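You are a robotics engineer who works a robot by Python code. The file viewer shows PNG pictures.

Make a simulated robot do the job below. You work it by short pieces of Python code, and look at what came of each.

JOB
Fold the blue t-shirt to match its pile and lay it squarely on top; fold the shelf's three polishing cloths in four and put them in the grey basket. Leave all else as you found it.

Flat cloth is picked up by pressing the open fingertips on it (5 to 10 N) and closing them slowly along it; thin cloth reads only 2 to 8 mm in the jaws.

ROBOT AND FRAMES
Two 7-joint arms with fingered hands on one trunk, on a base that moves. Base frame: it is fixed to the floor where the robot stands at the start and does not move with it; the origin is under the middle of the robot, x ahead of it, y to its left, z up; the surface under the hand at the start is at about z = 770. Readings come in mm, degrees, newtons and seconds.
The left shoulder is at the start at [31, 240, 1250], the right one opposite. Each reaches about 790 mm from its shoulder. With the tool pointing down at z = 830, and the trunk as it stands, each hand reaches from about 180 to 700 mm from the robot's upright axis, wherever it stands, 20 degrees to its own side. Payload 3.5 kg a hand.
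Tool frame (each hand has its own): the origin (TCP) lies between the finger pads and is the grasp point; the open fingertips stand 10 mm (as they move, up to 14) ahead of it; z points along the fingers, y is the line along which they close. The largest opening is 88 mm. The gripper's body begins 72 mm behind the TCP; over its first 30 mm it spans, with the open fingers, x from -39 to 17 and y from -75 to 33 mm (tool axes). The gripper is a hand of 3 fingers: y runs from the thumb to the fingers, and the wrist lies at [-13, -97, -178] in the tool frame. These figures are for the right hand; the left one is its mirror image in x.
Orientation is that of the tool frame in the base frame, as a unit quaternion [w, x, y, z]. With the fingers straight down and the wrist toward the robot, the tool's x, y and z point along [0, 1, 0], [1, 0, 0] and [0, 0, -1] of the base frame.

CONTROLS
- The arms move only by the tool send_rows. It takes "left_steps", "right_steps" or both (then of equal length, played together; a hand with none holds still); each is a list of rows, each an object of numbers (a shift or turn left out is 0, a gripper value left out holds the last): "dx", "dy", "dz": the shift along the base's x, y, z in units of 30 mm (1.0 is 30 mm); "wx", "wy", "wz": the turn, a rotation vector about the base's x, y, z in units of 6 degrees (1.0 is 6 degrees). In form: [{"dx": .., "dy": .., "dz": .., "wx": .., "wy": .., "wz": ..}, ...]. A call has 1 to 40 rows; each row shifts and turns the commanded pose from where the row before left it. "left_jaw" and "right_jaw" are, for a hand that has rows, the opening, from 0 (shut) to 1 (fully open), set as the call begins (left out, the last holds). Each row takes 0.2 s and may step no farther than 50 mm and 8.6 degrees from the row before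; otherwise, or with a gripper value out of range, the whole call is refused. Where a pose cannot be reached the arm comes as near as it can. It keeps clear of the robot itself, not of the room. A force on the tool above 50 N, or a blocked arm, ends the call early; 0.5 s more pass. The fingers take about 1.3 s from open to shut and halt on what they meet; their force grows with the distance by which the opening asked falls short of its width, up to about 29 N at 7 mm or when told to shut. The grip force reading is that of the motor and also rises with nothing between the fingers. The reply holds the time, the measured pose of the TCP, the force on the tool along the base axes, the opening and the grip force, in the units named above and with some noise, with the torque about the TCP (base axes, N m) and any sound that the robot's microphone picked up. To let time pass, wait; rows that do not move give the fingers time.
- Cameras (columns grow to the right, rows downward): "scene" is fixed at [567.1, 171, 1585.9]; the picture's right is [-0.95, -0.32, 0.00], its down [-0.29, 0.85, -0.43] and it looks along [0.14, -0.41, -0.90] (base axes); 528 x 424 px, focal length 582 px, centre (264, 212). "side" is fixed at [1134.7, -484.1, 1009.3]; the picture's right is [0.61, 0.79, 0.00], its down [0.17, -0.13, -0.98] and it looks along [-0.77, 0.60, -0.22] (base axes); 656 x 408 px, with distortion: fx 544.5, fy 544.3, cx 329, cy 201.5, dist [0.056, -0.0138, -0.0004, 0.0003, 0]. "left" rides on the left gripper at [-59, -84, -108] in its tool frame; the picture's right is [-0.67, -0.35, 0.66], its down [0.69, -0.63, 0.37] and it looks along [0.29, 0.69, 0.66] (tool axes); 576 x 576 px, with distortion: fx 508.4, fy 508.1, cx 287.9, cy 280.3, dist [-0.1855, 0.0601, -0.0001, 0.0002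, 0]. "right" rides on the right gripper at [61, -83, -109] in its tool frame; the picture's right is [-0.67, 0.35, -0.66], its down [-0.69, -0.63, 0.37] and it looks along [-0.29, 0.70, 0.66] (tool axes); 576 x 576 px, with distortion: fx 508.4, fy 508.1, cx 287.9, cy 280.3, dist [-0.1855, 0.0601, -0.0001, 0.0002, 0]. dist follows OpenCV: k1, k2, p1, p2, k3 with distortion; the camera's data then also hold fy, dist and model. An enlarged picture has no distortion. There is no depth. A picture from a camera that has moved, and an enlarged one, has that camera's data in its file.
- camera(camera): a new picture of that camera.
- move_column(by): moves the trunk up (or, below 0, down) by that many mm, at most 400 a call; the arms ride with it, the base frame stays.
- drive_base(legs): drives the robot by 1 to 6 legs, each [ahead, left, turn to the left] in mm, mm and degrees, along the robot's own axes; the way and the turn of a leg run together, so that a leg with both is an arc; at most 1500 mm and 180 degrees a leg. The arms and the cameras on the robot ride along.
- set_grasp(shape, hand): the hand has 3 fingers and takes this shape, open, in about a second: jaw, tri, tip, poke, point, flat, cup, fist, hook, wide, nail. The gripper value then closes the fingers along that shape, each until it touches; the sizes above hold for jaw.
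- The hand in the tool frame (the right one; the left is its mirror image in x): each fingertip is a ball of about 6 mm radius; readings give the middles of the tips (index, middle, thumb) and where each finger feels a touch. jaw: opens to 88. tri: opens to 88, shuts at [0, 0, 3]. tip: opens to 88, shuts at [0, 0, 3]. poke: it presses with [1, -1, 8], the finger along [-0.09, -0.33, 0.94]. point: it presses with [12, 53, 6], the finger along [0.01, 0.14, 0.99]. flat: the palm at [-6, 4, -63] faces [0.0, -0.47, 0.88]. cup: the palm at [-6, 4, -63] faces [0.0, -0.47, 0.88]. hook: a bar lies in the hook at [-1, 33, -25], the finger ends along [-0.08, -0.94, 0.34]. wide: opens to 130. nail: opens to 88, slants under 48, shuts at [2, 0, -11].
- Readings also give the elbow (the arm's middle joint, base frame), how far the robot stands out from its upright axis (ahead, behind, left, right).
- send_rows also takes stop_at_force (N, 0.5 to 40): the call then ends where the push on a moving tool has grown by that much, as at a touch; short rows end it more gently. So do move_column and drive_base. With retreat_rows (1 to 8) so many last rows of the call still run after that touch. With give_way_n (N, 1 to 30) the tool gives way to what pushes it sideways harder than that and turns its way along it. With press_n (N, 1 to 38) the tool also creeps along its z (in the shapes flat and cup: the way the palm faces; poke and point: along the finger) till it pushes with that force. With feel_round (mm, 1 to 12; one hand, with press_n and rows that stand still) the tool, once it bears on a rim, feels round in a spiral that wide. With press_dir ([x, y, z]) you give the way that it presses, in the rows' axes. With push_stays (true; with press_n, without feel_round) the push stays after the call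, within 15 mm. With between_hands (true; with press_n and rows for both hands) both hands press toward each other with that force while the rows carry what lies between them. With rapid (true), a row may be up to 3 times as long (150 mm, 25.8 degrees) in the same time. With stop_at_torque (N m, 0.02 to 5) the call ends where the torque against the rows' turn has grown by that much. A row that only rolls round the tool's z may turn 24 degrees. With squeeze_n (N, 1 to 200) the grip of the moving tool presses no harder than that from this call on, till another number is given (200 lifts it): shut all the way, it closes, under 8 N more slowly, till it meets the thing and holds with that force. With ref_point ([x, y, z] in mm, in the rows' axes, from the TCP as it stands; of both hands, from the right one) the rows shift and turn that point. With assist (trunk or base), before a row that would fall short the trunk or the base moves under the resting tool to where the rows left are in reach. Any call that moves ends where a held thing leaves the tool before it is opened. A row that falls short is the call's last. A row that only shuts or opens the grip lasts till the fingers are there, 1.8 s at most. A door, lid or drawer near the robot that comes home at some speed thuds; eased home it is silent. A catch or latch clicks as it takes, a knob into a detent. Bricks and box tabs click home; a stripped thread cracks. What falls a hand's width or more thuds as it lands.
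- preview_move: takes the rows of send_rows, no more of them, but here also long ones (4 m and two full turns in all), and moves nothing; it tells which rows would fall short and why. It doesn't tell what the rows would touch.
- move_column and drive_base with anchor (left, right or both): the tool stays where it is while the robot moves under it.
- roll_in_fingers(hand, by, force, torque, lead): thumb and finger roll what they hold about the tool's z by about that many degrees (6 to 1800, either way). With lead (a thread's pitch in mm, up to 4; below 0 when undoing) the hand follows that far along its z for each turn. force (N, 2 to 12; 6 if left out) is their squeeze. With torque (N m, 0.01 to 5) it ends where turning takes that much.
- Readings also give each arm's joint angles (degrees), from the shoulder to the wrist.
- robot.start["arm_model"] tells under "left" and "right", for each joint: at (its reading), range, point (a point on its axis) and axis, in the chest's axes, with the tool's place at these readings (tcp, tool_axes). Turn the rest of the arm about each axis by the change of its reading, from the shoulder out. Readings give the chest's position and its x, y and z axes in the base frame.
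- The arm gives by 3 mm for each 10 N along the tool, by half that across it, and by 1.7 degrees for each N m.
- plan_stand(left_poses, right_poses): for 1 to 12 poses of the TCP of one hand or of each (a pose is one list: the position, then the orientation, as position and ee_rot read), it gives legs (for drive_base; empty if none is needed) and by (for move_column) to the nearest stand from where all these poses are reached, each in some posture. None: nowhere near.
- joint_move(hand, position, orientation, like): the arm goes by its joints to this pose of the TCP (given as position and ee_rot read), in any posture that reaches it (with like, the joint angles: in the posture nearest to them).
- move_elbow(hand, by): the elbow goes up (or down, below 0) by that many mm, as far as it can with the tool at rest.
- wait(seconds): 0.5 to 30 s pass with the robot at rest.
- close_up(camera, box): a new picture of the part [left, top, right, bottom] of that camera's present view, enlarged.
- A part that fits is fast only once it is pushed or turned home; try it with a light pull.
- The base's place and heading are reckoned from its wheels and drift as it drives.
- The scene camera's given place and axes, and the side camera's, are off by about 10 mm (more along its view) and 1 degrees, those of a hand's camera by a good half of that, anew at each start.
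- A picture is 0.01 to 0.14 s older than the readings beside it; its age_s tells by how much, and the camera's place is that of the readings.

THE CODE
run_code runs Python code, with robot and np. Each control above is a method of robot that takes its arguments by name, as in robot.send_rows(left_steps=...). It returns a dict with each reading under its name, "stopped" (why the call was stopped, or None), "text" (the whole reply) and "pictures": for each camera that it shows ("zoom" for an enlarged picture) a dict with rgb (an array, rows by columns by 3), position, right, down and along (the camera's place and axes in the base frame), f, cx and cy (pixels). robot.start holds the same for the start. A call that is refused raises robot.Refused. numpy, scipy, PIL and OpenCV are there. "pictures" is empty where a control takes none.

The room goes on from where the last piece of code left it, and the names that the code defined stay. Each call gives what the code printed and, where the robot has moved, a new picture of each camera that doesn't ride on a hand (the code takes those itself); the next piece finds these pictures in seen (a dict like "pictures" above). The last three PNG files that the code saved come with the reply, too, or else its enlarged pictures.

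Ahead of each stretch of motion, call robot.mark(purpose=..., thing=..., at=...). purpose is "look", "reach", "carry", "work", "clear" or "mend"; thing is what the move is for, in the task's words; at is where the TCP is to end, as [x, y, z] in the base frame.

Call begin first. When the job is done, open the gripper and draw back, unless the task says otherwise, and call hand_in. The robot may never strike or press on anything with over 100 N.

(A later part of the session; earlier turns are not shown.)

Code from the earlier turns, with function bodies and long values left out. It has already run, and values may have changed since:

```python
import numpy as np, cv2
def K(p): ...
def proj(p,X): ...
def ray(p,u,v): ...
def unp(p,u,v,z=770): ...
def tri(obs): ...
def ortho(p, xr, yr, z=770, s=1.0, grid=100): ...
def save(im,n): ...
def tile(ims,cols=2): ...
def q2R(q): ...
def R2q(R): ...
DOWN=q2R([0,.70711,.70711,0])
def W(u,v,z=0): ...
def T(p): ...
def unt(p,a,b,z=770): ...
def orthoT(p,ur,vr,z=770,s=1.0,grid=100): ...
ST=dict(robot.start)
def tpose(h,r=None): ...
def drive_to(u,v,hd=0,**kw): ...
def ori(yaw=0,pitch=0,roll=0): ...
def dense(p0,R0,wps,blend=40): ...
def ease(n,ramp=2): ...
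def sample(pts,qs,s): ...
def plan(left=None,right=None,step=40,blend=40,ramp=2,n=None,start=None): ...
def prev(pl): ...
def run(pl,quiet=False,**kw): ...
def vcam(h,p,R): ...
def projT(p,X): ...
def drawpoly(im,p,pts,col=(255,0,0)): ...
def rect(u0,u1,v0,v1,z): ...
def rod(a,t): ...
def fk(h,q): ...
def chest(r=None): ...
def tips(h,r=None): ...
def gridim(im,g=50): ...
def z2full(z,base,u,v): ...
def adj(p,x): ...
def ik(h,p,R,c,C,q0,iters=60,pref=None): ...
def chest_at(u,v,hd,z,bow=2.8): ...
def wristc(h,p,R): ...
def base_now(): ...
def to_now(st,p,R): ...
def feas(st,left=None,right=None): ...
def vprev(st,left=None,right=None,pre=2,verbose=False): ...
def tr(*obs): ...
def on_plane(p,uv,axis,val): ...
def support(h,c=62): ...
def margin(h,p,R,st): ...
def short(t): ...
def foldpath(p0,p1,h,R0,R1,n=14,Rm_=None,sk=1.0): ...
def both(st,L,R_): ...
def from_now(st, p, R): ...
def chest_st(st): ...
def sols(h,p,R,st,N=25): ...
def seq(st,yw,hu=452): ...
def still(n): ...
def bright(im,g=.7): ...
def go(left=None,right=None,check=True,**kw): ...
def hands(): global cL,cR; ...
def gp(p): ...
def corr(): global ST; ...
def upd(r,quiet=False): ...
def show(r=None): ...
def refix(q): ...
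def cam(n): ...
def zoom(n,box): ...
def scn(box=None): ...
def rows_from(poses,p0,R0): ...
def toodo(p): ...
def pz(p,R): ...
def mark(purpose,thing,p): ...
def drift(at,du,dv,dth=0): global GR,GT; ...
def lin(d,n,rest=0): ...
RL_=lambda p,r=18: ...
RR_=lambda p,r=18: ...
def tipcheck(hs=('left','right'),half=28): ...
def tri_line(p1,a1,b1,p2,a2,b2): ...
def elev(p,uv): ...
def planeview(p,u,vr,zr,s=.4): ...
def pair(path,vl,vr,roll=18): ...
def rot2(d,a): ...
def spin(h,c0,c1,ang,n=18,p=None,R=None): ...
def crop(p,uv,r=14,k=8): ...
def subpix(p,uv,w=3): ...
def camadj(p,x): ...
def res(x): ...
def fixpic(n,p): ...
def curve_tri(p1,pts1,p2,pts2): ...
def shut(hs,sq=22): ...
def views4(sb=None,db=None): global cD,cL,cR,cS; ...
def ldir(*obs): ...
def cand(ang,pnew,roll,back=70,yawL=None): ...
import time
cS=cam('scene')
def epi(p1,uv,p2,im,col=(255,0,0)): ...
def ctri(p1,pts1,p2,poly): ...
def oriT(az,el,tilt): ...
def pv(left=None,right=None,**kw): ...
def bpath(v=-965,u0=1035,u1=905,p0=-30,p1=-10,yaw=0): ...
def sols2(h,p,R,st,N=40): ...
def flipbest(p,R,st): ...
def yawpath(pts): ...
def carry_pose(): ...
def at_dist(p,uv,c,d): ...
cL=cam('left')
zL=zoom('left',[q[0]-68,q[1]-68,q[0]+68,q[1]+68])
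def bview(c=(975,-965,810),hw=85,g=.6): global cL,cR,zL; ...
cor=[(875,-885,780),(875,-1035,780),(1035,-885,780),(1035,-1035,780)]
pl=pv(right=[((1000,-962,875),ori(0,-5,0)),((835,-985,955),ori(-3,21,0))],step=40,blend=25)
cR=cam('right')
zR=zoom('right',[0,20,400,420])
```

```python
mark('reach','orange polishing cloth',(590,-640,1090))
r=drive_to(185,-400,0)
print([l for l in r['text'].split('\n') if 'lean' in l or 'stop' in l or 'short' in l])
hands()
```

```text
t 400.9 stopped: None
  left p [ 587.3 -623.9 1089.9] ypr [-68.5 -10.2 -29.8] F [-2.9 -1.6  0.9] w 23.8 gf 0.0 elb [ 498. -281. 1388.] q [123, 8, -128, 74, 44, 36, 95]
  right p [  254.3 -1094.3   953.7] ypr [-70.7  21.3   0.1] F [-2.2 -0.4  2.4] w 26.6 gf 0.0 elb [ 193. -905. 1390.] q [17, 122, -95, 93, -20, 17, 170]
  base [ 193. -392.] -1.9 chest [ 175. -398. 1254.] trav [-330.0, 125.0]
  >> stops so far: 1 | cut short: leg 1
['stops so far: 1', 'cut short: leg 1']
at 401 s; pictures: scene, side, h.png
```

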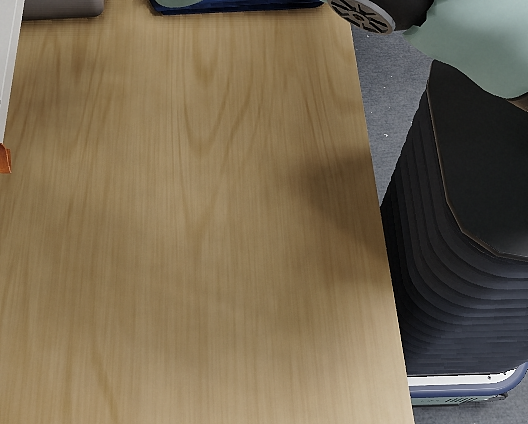

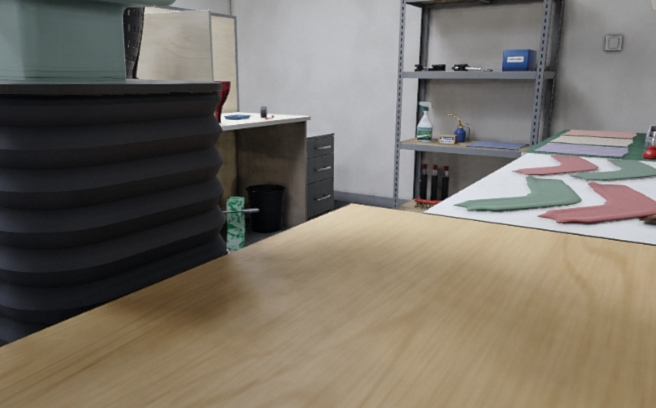

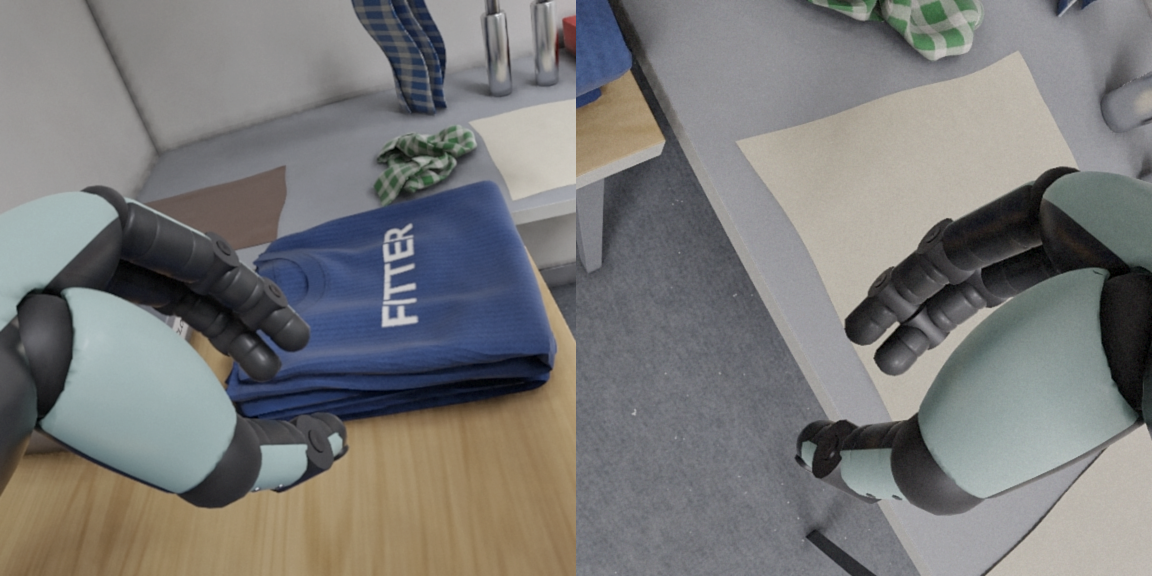

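```python
oc=[(828,-365,1105),(850,-300,1130),(1035,-420,1112),(900,-460,1130),(1000,-320,1130)]
Lp=((730,-265,1235),ori(-28,0,-10)); Rp=((730,-500,1235),ori(28,0,10))
for h,x in (('left',Lp),('right',Rp)): print(projT(vcam(h,*x),oc).round().tolist())
pl=pv(left=[((640,-420,1160),ori(-45,-5,-20)),Lp],right=[((520,-900,1080),ori(-25,0,5)),Rp],step=48,blend=60)
if pl:
    mark('reach','orange polishing cloth',Rp[0])
    run(pl,left_jaw=0.45,right_jaw=0.45)
hands()
```

```text
[[378.0, 247.0], [280.0, 305.0], [228.0, 146.0], [348.0, 104.0], [173.0, 230.0]]
[[175.0, 209.0], [172.0, 107.0], [394.0, 215.0], [341.0, 282.0], [323.0, 118.0]]
20 rows: right hand would fall short: row 18, 19, 20 (row 18: joint 1, 2 at its end (1 is at the shoulder); short by 41.0 mm and 4.0 degrees; another posture of the arm reaches the last pose; with assist the robot looks for a place from which the rows are in reach)
at 401 s; pictures: scene, side, h.png
```

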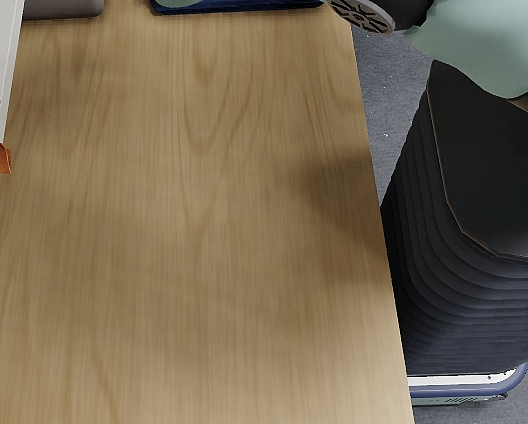

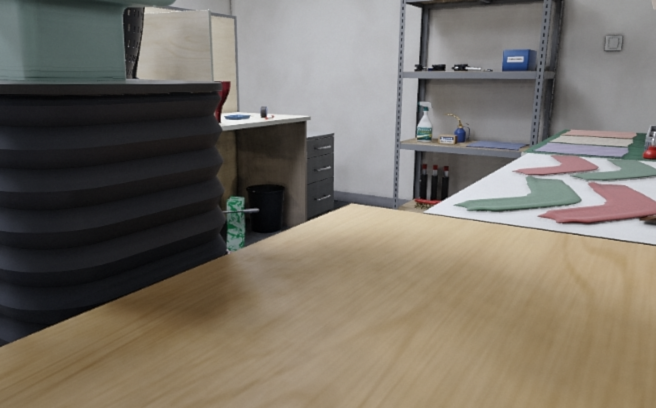

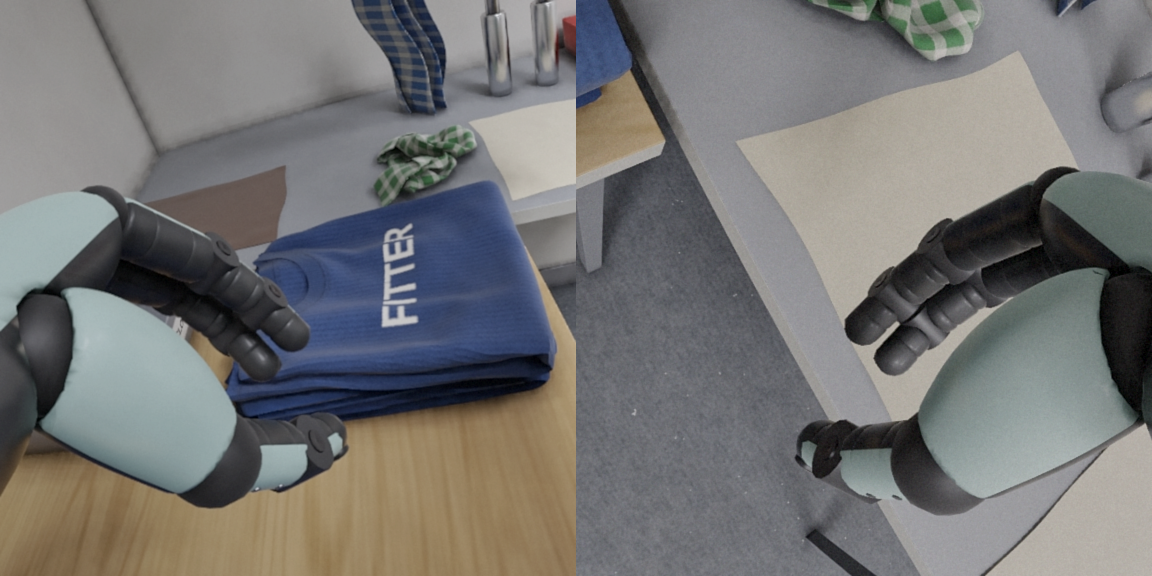

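```python
Rp=((720,-500,1200),ori(26,-14,10)); Lp=((720,-250,1225),ori(-22,-4,-10))
for h,x in (('left',Lp),('right',Rp)): print(projT(vcam(h,*x),oc).round().tolist())
for mid in [((520,-950,1000),ori(-35,-30,10)),((560,-900,980),ori(-20,-40,20)),((600,-850,1000),ori(0,-30,20)),((480,-1000,960),ori(-30,-40,0))]:
    pl=pv(left=[((640,-420,1160),ori(-45,-5,-20)),Lp],right=[mid,Rp],step=48,blend=60)
    if pl: print(mid[0]); break
```

```text
[[406.0, 223.0], [304.0, 272.0], [272.0, 123.0], [390.0, 83.0], [211.0, 198.0]]
[[157.0, 226.0], [148.0, 128.0], [357.0, 245.0], [329.0, 296.0], [284.0, 154.0]]
21 rows: left hand would fall short: row 20 (row 20: joint 3, 7 at its end (1 is at the shoulder); short by 14.0 mm and 3.0 degrees; another posture of the arm reaches the last pose; with assist the robot looks for a place from which the rows are in reach)
22 rows: left hand would fall short: row 21 (row 21: joint 3, 7 at its end (1 is at the shoulder); short by 13.0 mm and 3.0 degrees; another posture of the arm reaches the last pose; with assist the robot looks for a place from which the rows are in reach)
21 rows: left hand would fall short: row 20, 21 (row 20: joint 3, 7 at its end (1 is at the shoulder); short by 14.0 mm and 3.0 degrees; another posture of the arm reaches the last pose; with assist the robot looks for a place from which the rows are in reach)
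23 rows: left hand would fall short: row 22, 23 (row 22: joint 3, 7 at its end (1 is at the shoulder); short by 12.0 mm and 2.0 degrees; another posture of the arm reaches the last pose; with assist the robot looks for a place from which the rows are in reach)
at 401 s; pictures: scene, side
```

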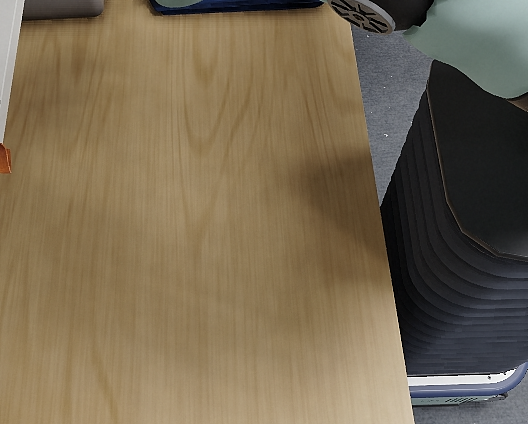

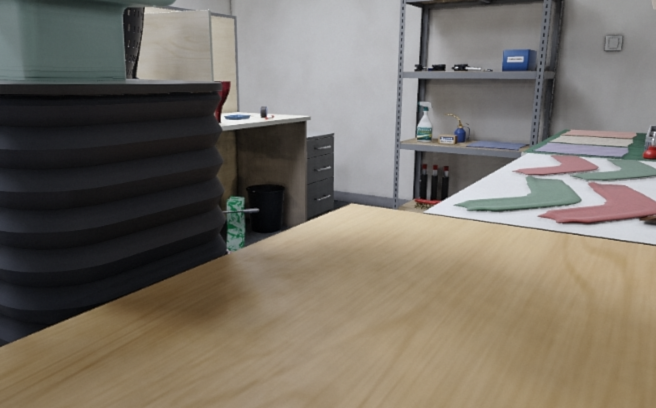

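```python
for Lq in [Lp,((720,-250,1205),ori(-22,-12,-14))]:
  for mid in [((680,-450,1110),ori(-35,-35,-40)),((700,-420,1120),ori(-20,-30,-55)),((700,-400,1140),ori(-45,-40,-20)),((720,-430,1100),ori(-30,-50,-30))]:
    pl=pv(left=[mid,Lq],right=[((520,-950,1000),ori(-35,-30,10)),Rp],step=48,blend=60)
    if pl: print(mid[0],Lq[0]); break
  if pl: break
```

```text
21 rows: every row is in reach
(680, -450, 1110) (720, -250, 1225)
at 401 s; pictures: scene, side
```

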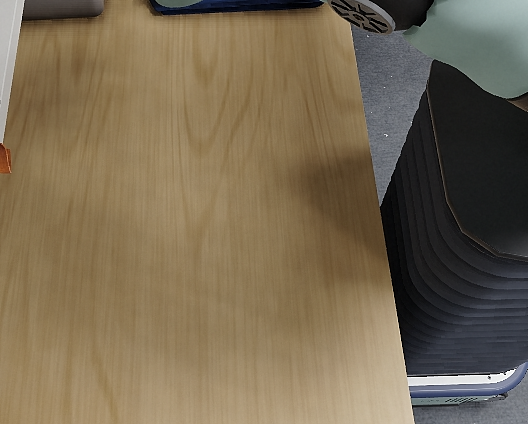

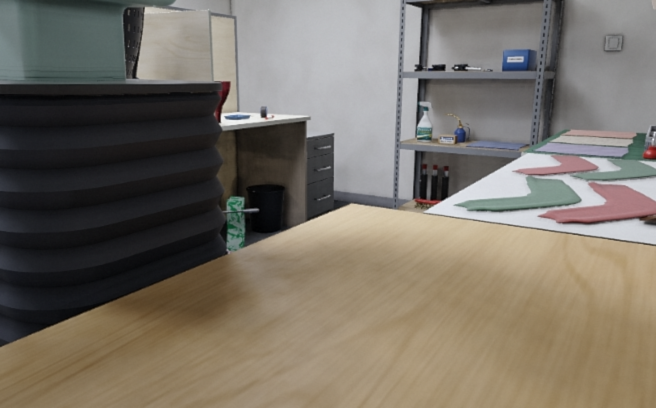

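```python
mark('reach','orange polishing cloth',Rp[0])
run(pl,left_jaw=0.45,right_jaw=0.45)
cL=cam('left');cR=cam('right')
def boxof(p,X,m=25):
    q=projT(p,X); a=q.min(0)-m; b=q.max(0)+m; c=(a+b)/2; h=max(b-a)/2; c=np.clip(c,h,576-h); return [c[0]-h,c[1]-h,c[0]+h,c[1]+h]
oL=zoom('left',boxof(cL,oc)); oR=zoom('right',boxof(cR,oc))
save(bright(tile([gridim(oL['rgb']),gridim(oR['rgb'])]),.75),'a.png'); save(bright(tile([cL['rgb'],cR['rgb']]),.8),'h.png')
```

```text
t 406.1 stopped: None
  left p [ 720.9 -247.3 1224.8] ypr [-22.   -4.2 -10. ] F [-0.3 -1.5 -0.7] w 38.6 gf 0.1 elb [ 427.   33. 1415.] q [115, 74, -100, 104, 114, -50, 51]
  right p [ 720.9 -499.3 1200.7] ypr [ 26.1 -14.2  10.1] F [-2.6  1.  -1. ] w 38.6 gf 0.0 elb [ 433. -816. 1395.] q [109, 67, -96, 108, 90, -36, 60]
  base [ 193. -392.] -1.8 chest [ 178. -393. 1254.] trav [-330.0, 125.0]
  >> stops so far: 1
at 406 s; pictures: scene, side, a.png, h.png
```

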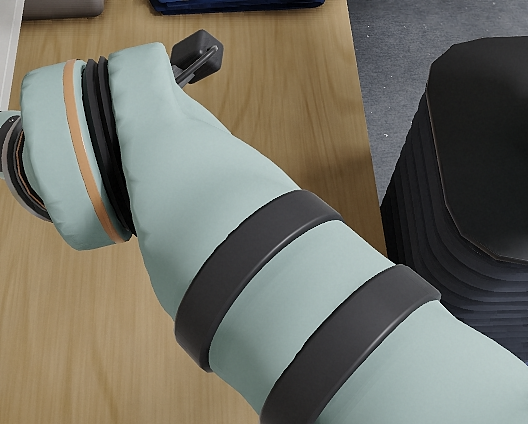

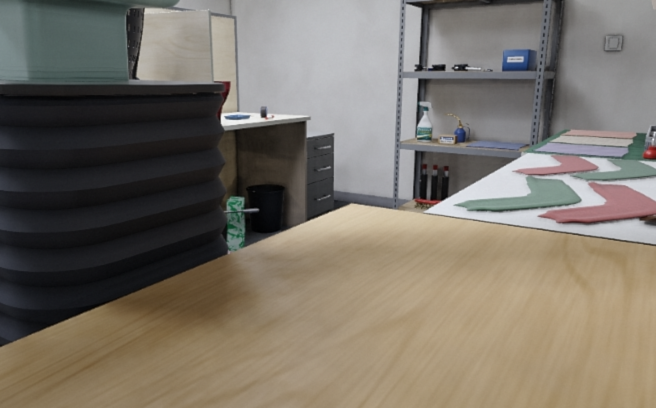

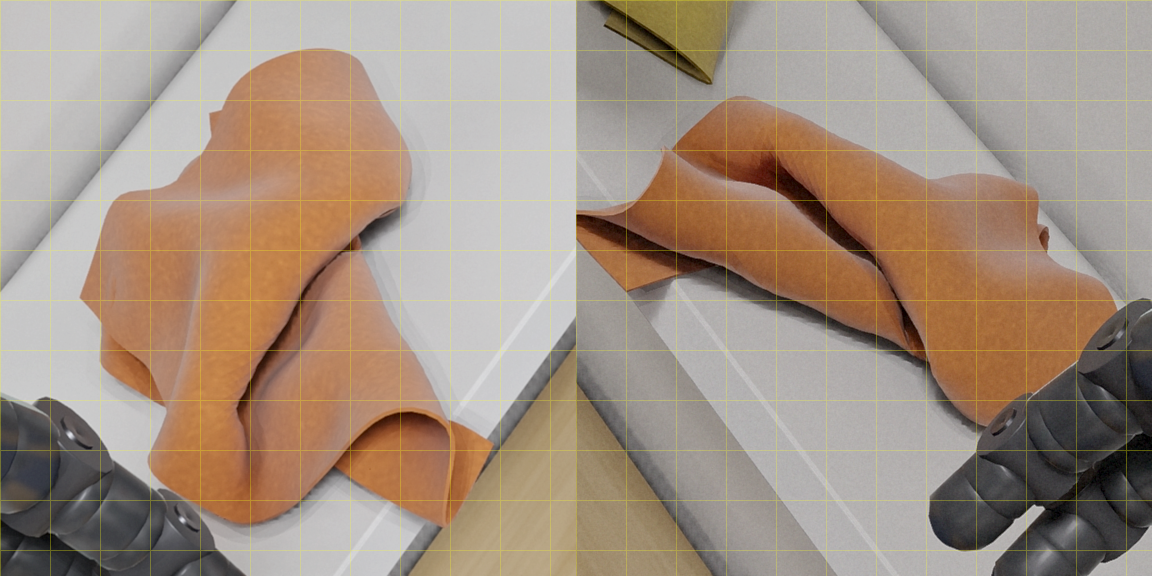

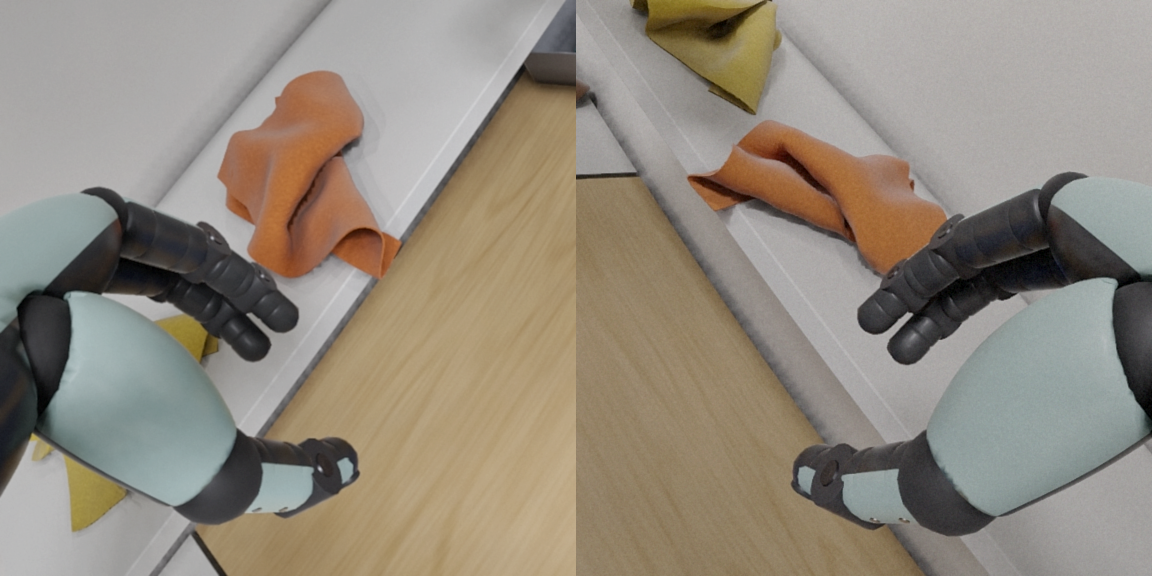

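```python
print('corner1',tr((oL,493,445),(oR,53,291)),'fold tip',tr((oL,446,527),(cR,112,177)))
print('far corner',tr((oL,210,113),(oR,470,228)), 'left-far', tr((oL,81,297),(oR,360,180)))
print('shelf edge', [on_plane(oL,q,2,1109).round() for q in [(576,320),(388,576)]],[on_plane(oR,q,2,1109).round() for q in [(0,228),(258,576)]],'white line',[on_plane(oL,q,2,1109).round() for q in [(576,255),(335,576)]])
fL=zoom('left',[320,195,430,305]); fR=zoom('right',[95,125,215,245])
save(bright(tile([gridim(fL['rgb']),gridim(fR['rgb'])]),.7),'a.png')
save(bright(tile([orthoT(oL,(800,1090),(-540,-250),z=1120,s=.5,grid=50),orthoT(cR,(800,1090),(-540,-250),z=1120,s=.5,grid=50)]),.75),'b.png')
```

```text
corner1 (array([ 824. , -351.5, 1105. ]), array([1., 1.])) fold tip (array([ 818.6, -323.6, 1107.1]), array([1.1, 1.1]))
far corner (array([ 938. , -395.2, 1173.7]), array([1.7, 1.7])) left-far (array([ 981.5, -333. , 1140.9]), array([5.8, 5.8]))
shelf edge [array([ 822., -393., 1109.]), array([ 822., -303., 1109.])] [array([ 819., -330., 1109.]), array([ 820., -456., 1109.])] white line [array([ 836., -414., 1109.]), array([ 838., -296., 1109.])]
at 406 s; pictures: a.png, b.png
```

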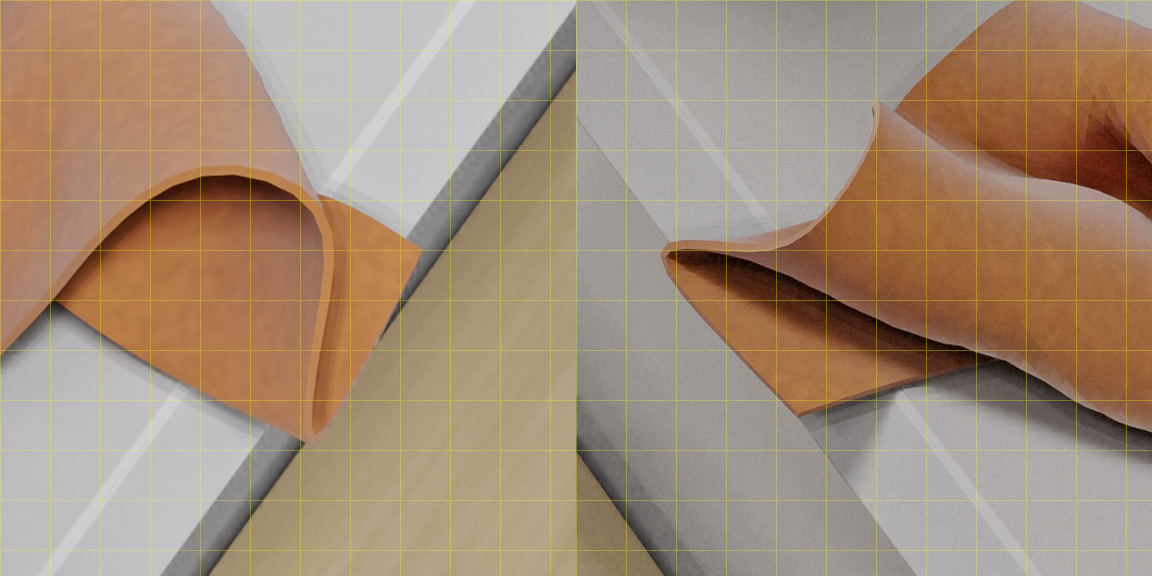

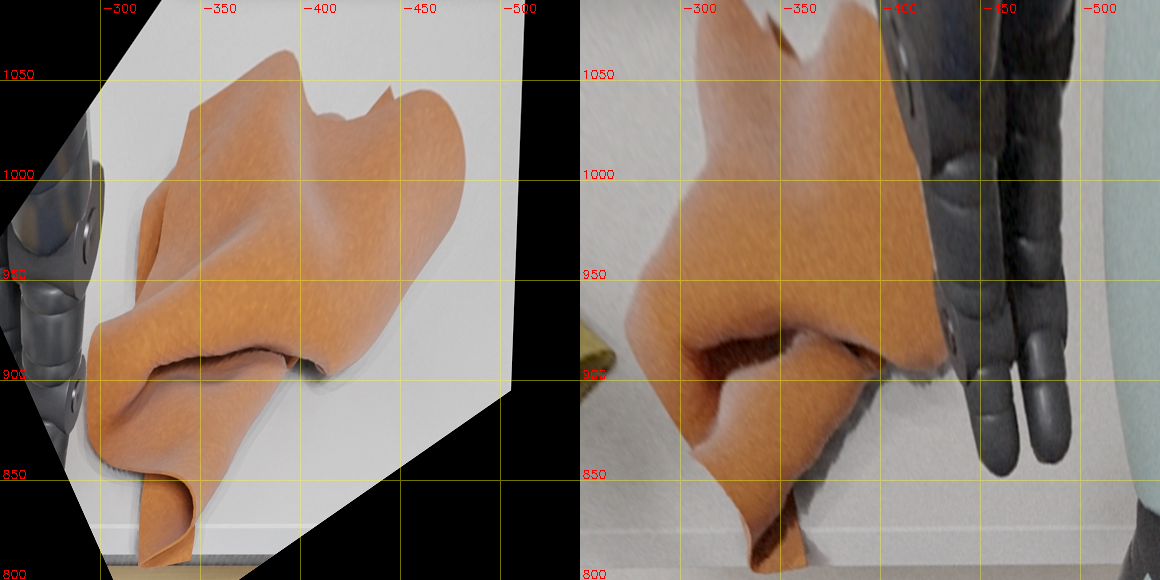

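```python
ed=ctri(fR,[(90,252),(150,246),(200,238),(240,222),(270,190),(293,150),(301,106)],fL,[(312,438),(318,380),(324,310),(328,250),(318,208),(285,183),(230,170),(170,183),(120,222),(60,292)])
print('corner',tr((fL,422,251),(fR,223,415)),'side edge',on_plane(fR,(420,358),2,1111).round(),on_plane(fR,(330,388),2,1111).round(),on_plane(fL,(320,194),2,1111).round(),'left fold',on_plane(fL,(55,298),2,1113).round())
ed=ctri(fR,[(325,390),(560,576),(165,170),(40,20)][:1],fL,[(165,395),(185,385),(330,185),(465,5)])
print([on_plane(fR,q,2,1109).round() for q in [(560,576),(165,180)]],[on_plane(fL,q,2,1109).round() for q in [(45,576),(465,5)]])
```

```text
(90, 252) [ 817.2 -325.4 1109.8] 0.0 [314. 414.]
(150, 246) [ 816.9 -333.5 1118.9] 0.0 [323. 317.]
(200, 238) [ 817.  -339.6 1126.2] 0.0 [325. 239.]
(240, 222) [ 819.6 -341.5 1130.9] 0.0 [301. 195.]
(270, 190) [ 823.2 -340.  1135.1] 0.0 [254. 176.]
(293, 150) [ 828.4 -335.7 1138.1] 0.0 [188. 179.]
(301, 106) [ 832.8 -329.1 1139.2] 0.9 [129. 215.]
corner (array([ 823.5, -351.5, 1105.2]), array([0.8, 0.8])) side edge [ 860. -348. 1111.] [ 839. -353. 1111.] [ 836. -351. 1111.] left fold [ 861. -325. 1113.]
(325, 390) [ 828.6 -359.6 1118.4] 0.0 [380. 119.]
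[array([ 858., -389., 1109.]), array([ 840., -310., 1109.])] [array([ 837., -293., 1109.]), array([ 837., -383., 1109.])]
at 406 s; pictures: none, as the robot has not moved
```

```python
Rg=ori(50,-80,0); g=np.array([826.5,-344,1107.]); d=Rg.apply([0,0,1]); pre=g-40*d-[0,0,6]
pl=pv(right=[((760,-440,1130),ori(42,-55,5)),(pre,Rg)],step=42,blend=30)
if pl:
    mark('reach','orange polishing cloth',g)
    run(pl,right_jaw=0.16)
cL=cam('left');cR=cam('right')
fL=zoom('left',boxof(cL,[g,pre],35)); fR=zoom('right',boxof(cR,[g,pre],60))
save(bright(tile([gridim(fL['rgb']),gridim(fR['rgb'])]),.7),'a.png'); print(tips('right').round(1), projT(fL,tips('right')).round())
```

```text
11 rows: every row is in reach
t 409.2 stopped: None
  left p [ 720.9 -246.7 1224.8] ypr [-22.   -4.2 -10. ] F [ 0.6 -2.5  1.3] w 38.6 gf 0.1 elb [ 427.   33. 1415.] q [115, 74, -100, 104, 114, -50, 51]
  right p [ 800.4 -373.6 1107.9] ypr [ 48.8 -80.    1.1] F [-3.5  2.5  1.7] w 14.3 gf 0.1 elb [ 425. -653. 1035.] q [41, 10, -24, 68, -27, 33, 42]
  base [ 193. -392.] -1.8 chest [ 178. -392. 1254.] trav [-330.0, 125.0]
  >> stops so far: 1
[[ 800.7 -365.8 1119.6]
 [ 810.9 -375.4 1119.8]
 [ 800.1 -373.9 1093.8]] [[352. 228.]
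 [331. 155.]
 [453. 294.]]
at 409 s; pictures: scene, side, a.png
```

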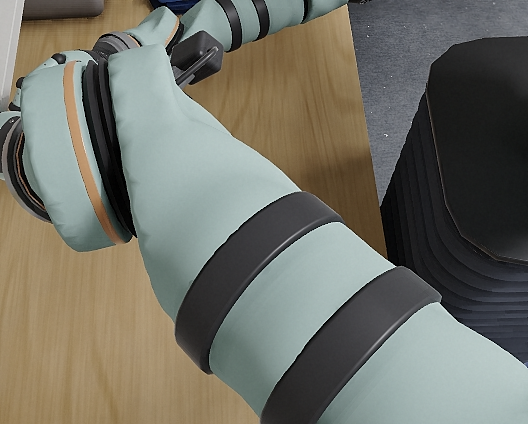

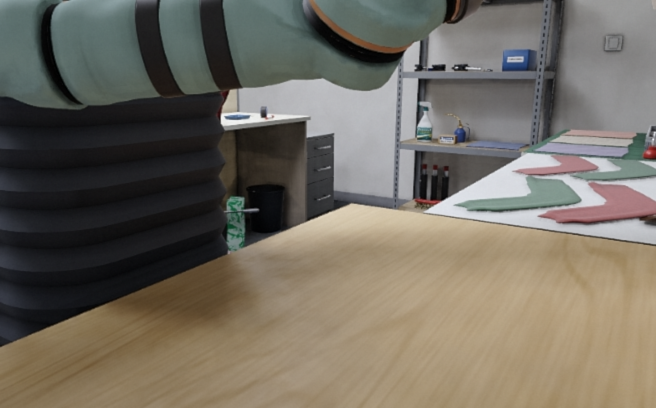

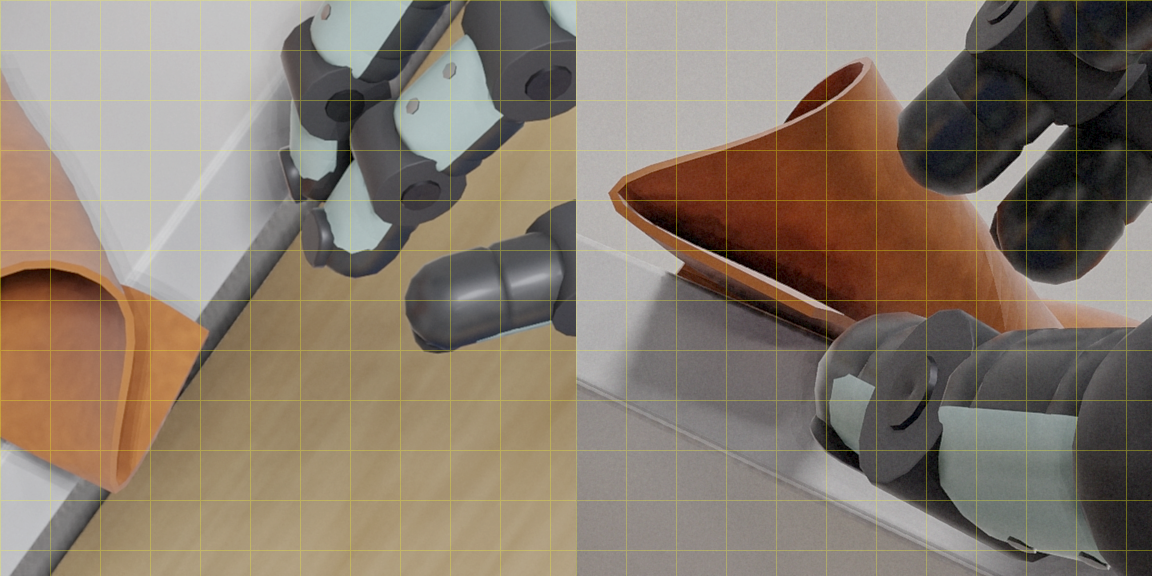

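```python
print('fold tip',tr((fL,118,490),(fR,36,196)))
_=ctri(fL,[(205,333),(185,372),(160,420),(135,465)],fR,[(50,205),(90,235),(160,272),(230,303),(275,322),(330,347)])
_=ctri(fL,[(20,448),(140,275)],fR,[(-40,220),(0,235),(100,272),(260,342),(400,400)])
print('shelf bottom edge',[on_plane(fR,q,0,837).round() for q in [(0,380),(400,570)]],'top',[on_plane(fR,q,0,837).round() for q in [(0,235),(100,272)]])
```

```text
fold tip (array([ 817.6, -323.8, 1107.3]), array([0.7, 0.7]))
(205, 333) [ 822.  -350.2 1106.4] 0.0 [224. 300.]
(185, 372) [ 820.9 -343.6 1106.1] 0.0 [171. 277.]
(160, 420) [ 819.4 -335.5 1106.2] 0.0 [110. 245.]
(135, 465) [ 817.5 -327.6 1107. ] 0.0 [ 54. 208.]
(20, 448) [ 835.4 -322.5 1108.9] 0.0 [ 75. 263.]
(140, 275) [ 836.3 -354.3 1109.1] 0.0 [293. 356.]
shelf bottom edge [array([ 837., -322., 1093.]), array([ 837., -377., 1093.])] top [array([ 837., -309., 1109.]), array([ 837., -325., 1110.])]
at 409 s; pictures: none, as the robot has not moved
```

```python
g=np.array([827,-343.5,1106.])
pl=pv(right=[(g,Rg)],step=12,ramp=2)
run({k:v+still(1) for k,v in pl.items()},quiet=True); print(ST['stopped'],T(ST['right_wrist_force']).round(1),tips('right').round(1))
cL=cam('left');cR=cam('right')
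fL=zoom('left',boxof(cL,[g],45)); fR=zoom('right',boxof(cR,[g],85))
save(bright(tile([fL['rgb'],fR['rgb']]),.6),'a.png')
```

```text
6 rows: every row is in reach
None [-3.7  2.5  2. ] [[ 827.  -335.8 1117.7]
 [ 837.2 -345.4 1117.9]
 [ 826.3 -343.9 1091.9]]
at 411 s; pictures: scene, side, a.png
```

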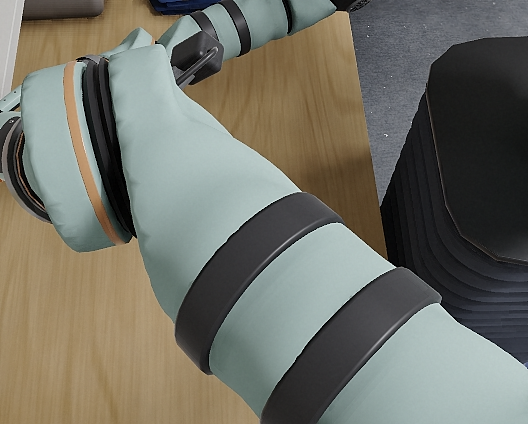

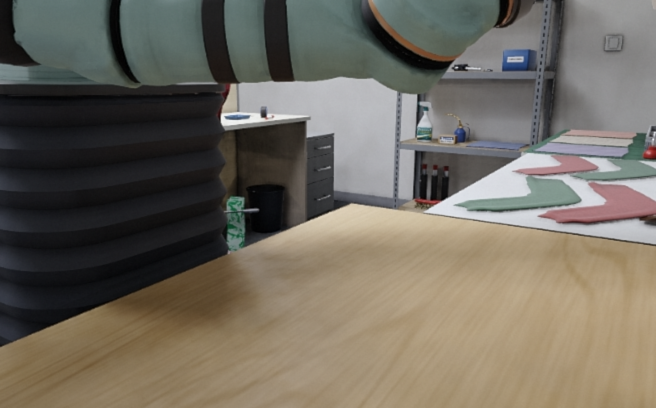

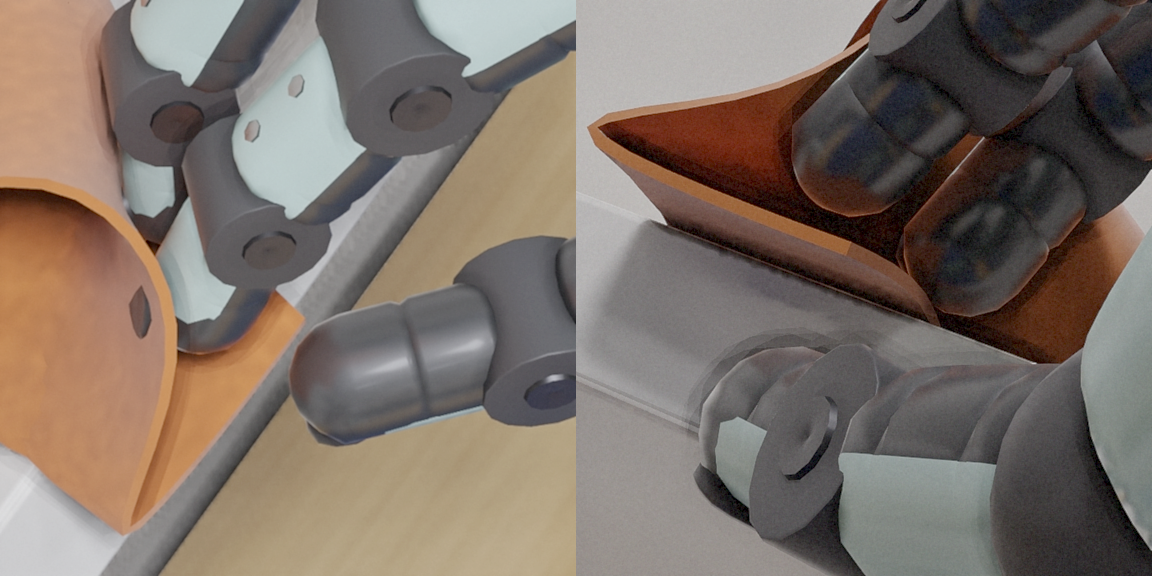

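```python
upd(robot.send_rows(right_steps=lin([2.5,1.5,7],2,1),right_jaw=0,squeeze_n=25),True)
shut(['right'],25); print(tips('right').round(1),T(ST['right_wrist_force']).round(1))
cL=cam('left');cR=cam('right')
fL=zoom('left',boxof(cL,[g],45)); fR=zoom('right',boxof(cR,[g],85))
save(bright(tile([fL['rgb'],fR['rgb']]),.6),'a.png')
```

```text
right w 0.0 gf 24.6 [[4.6, 1.2, 3.2], [-8.4, 0.0, 2.6], [0.8, -3.9, 3.1]] t 412.5
[[ 827.1 -336.2 1115.3]
 [ 836.6 -345.2 1114.2]
 [ 829.4 -339.4 1110.3]] [-6.3  1.9  3.6]
at 413 s; pictures: scene, side, a.png
```

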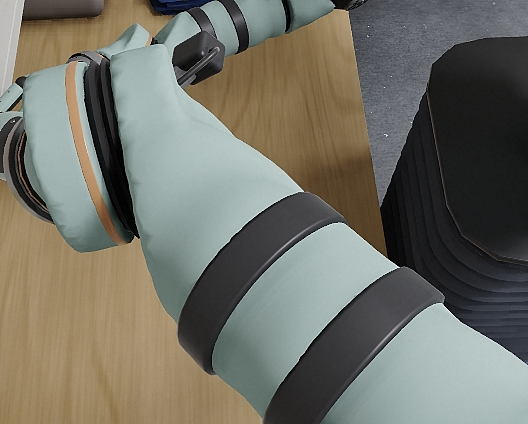

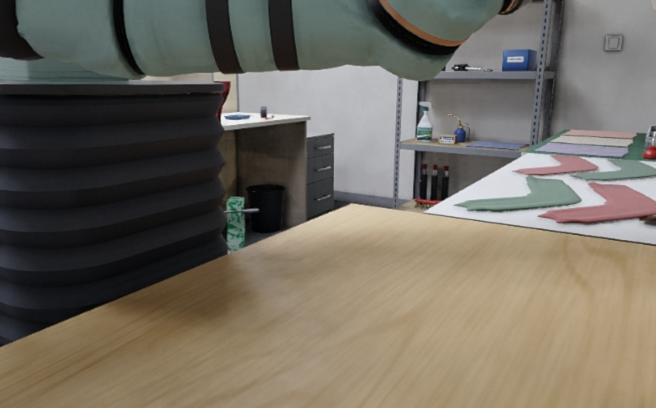

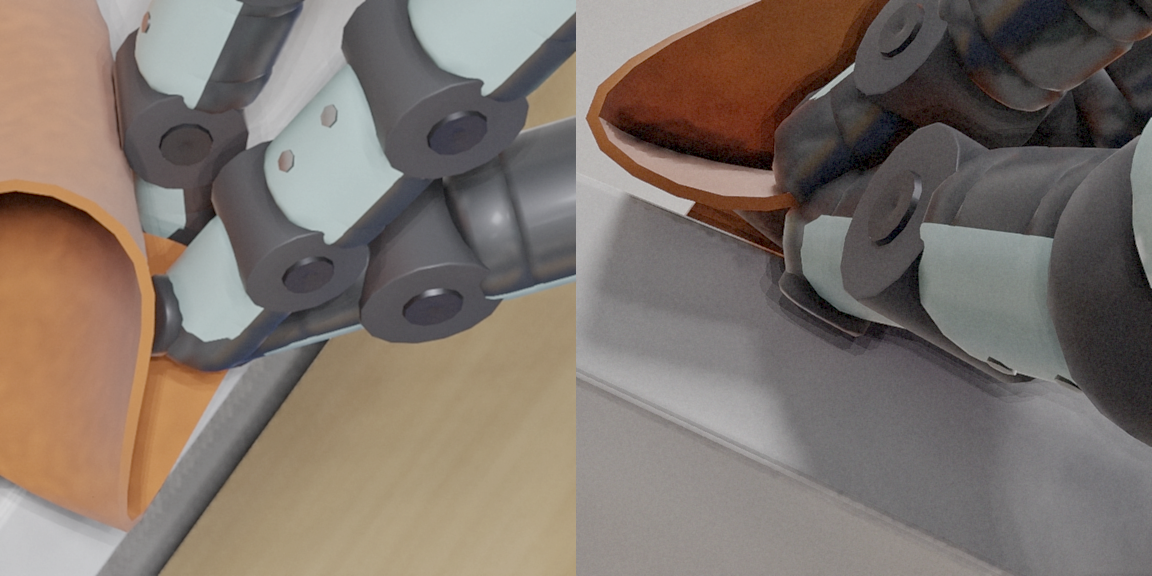

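```python
H=((625,-400,1275),oriT(10,20,212))
R1=[((790,-365,1175),oriT(40,12,185)),((690,-390,1290),oriT(20,18,200)),H]
L1=[((660,-170,1130),ori(-5,-5,-50)),((590,-230,1000),ori(15,0,-100))]
pv(left=L1,right=R1)
for az in (40,55):
    R2=[((620,-480,1190),oriT(25,20,290)),((600,-520,1100),oriT(az,22,362)),((570,-520,1052),oriT(az,22,362)),((710,-520,916),oriT(az,25,362)),((585,-525,803),oriT(az+5,25,358))]
    pv(right=R1+R2,step=48)
    pv(right=R1+R2+[((585,-580,850),oriT(az+5,30,358)),((620,-520,880),ori(-20,0,5)),((640,-420,850),ori(92,0,0)),((640,-400,785),ori(92,0,0))],step=48)
```

```text
16 rows: every row is in reach
35 rows: every row is in reach
64 rows: right hand would fall short: row 27, 28, 29, 30, 31, 32 (row 27: joint 5, 7 at its end (1 is at the shoulder); short by 13.0 mm and 15.0 degrees; another posture of the arm reaches the last pose; with assist the robot looks for a place from which the rows are in reach)
34 rows: every row is in reach
63 rows: right hand would fall short: row 26, 27, 28, 29, 30, 31, 32 (row 26: joint 5, 7 at its end (1 is at the shoulder); short by 6.0 mm and 7.0 degrees; another posture of the arm reaches the last pose; with assist the robot looks for a place from which the rows are in reach)
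at 413 s; pictures: scene, side
```

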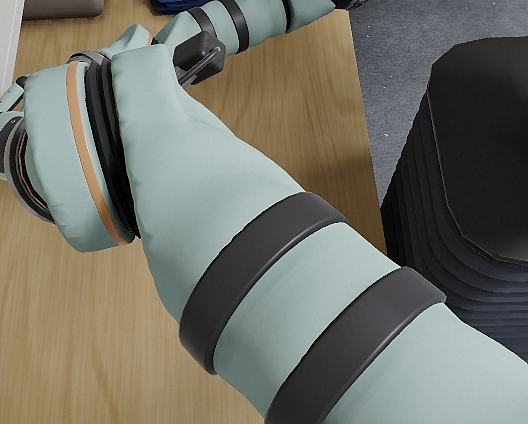

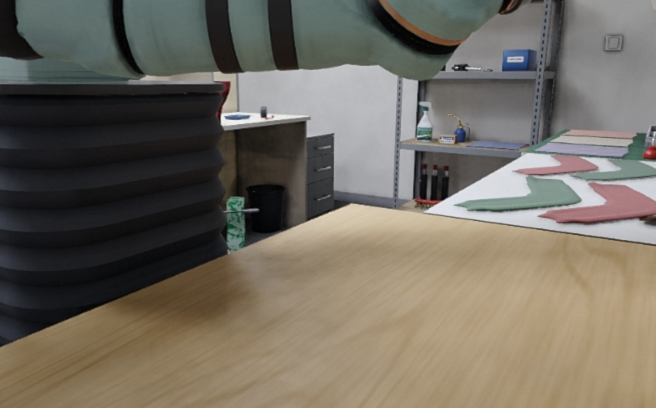

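```python
pl=pv(left=L1,right=R1,step=34,ramp=3)
mark('carry','orange polishing cloth',H[0])
run({k:v+still(5) for k,v in pl.items()})
time.sleep(3)
views4()
```

```text
19 rows: every row is in reach
t 418.4 stopped: None
  left p [ 590.8 -231.   999.5] ypr [  15.    -0.1 -100. ] F [ 0.6 -4.1  1.8] w 38.6 gf 0.0 elb [175. -20. 987.] q [-12, 27, -11, 110, 143, -26, -9]
  right p [ 626.5 -399.8 1274.1] ypr [-51.2 -53.   55.3] F [-2.8  2.4  1.3] w 0.0 gf 11.9 elb [ 390. -559. 1019.] q [37, -8, -42, 127, -30, -98, 92]
  base [ 193. -392.] -1.8 chest [ 176. -392. 1255.] trav [-330.0, 125.0]
  >> stops so far: 1
at 421 s; pictures: scene, side, h.png
```

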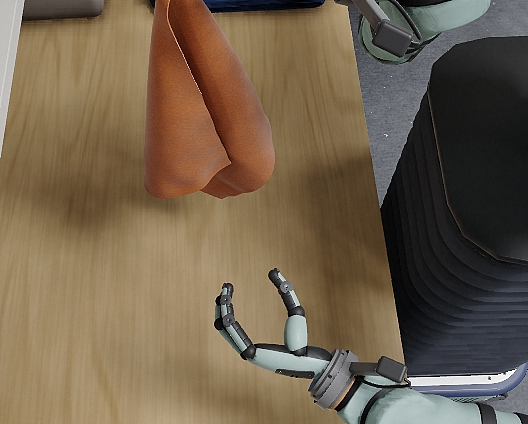

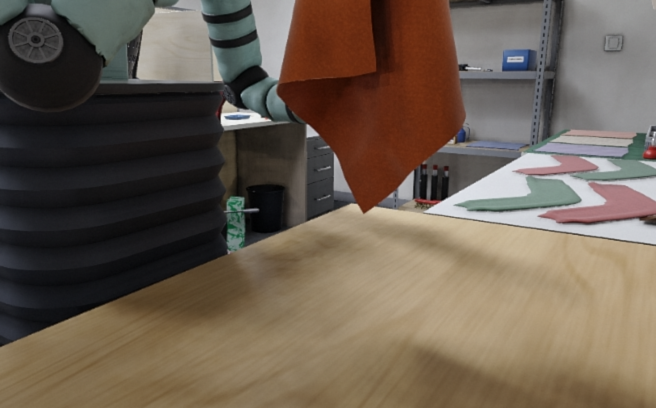

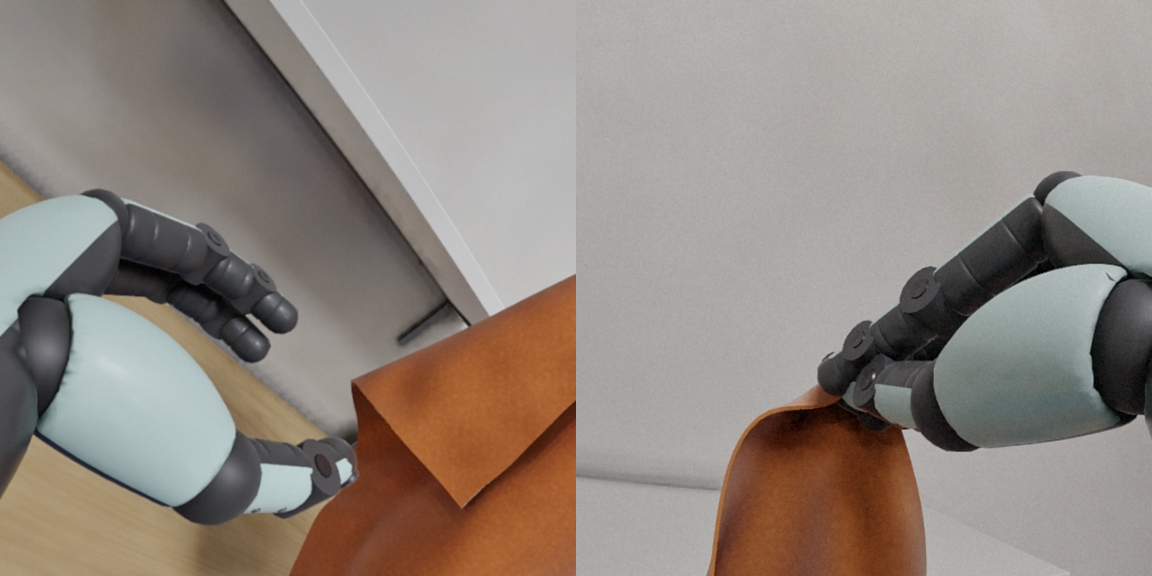

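```python
zS=zoom('scene',[120,0,300,215]); zL=zoom('left',[320,300,576,556]); zR=zoom('right',[110,330,370,576]); zD=zoom('side',[260,0,480,220])
save(bright(tile([gridim(zS['rgb']),gridim(zL['rgb'])]),.65),'a.png'); save(bright(tile([gridim(zD['rgb']),gridim(zR['rgb'])]),.65),'b.png')
print(np.round(ST['right_fingertips'],1)); print(tr((cS,230,164),(cL,461,508)),tr((cS,146,190),(cL,352,381)))
```

```text
[[  6.3  -0.6   3. ]
 [-10.5  -1.4   3.1]
 [ -1.    0.4   0.8]]
(array([ 617.6, -390.3,  996.5]), array([0.1, 0.1])) (array([ 721.8, -370.1,  978.7]), array([0.7, 0.7]))
at 425 s; pictures: a.png, b.png
```

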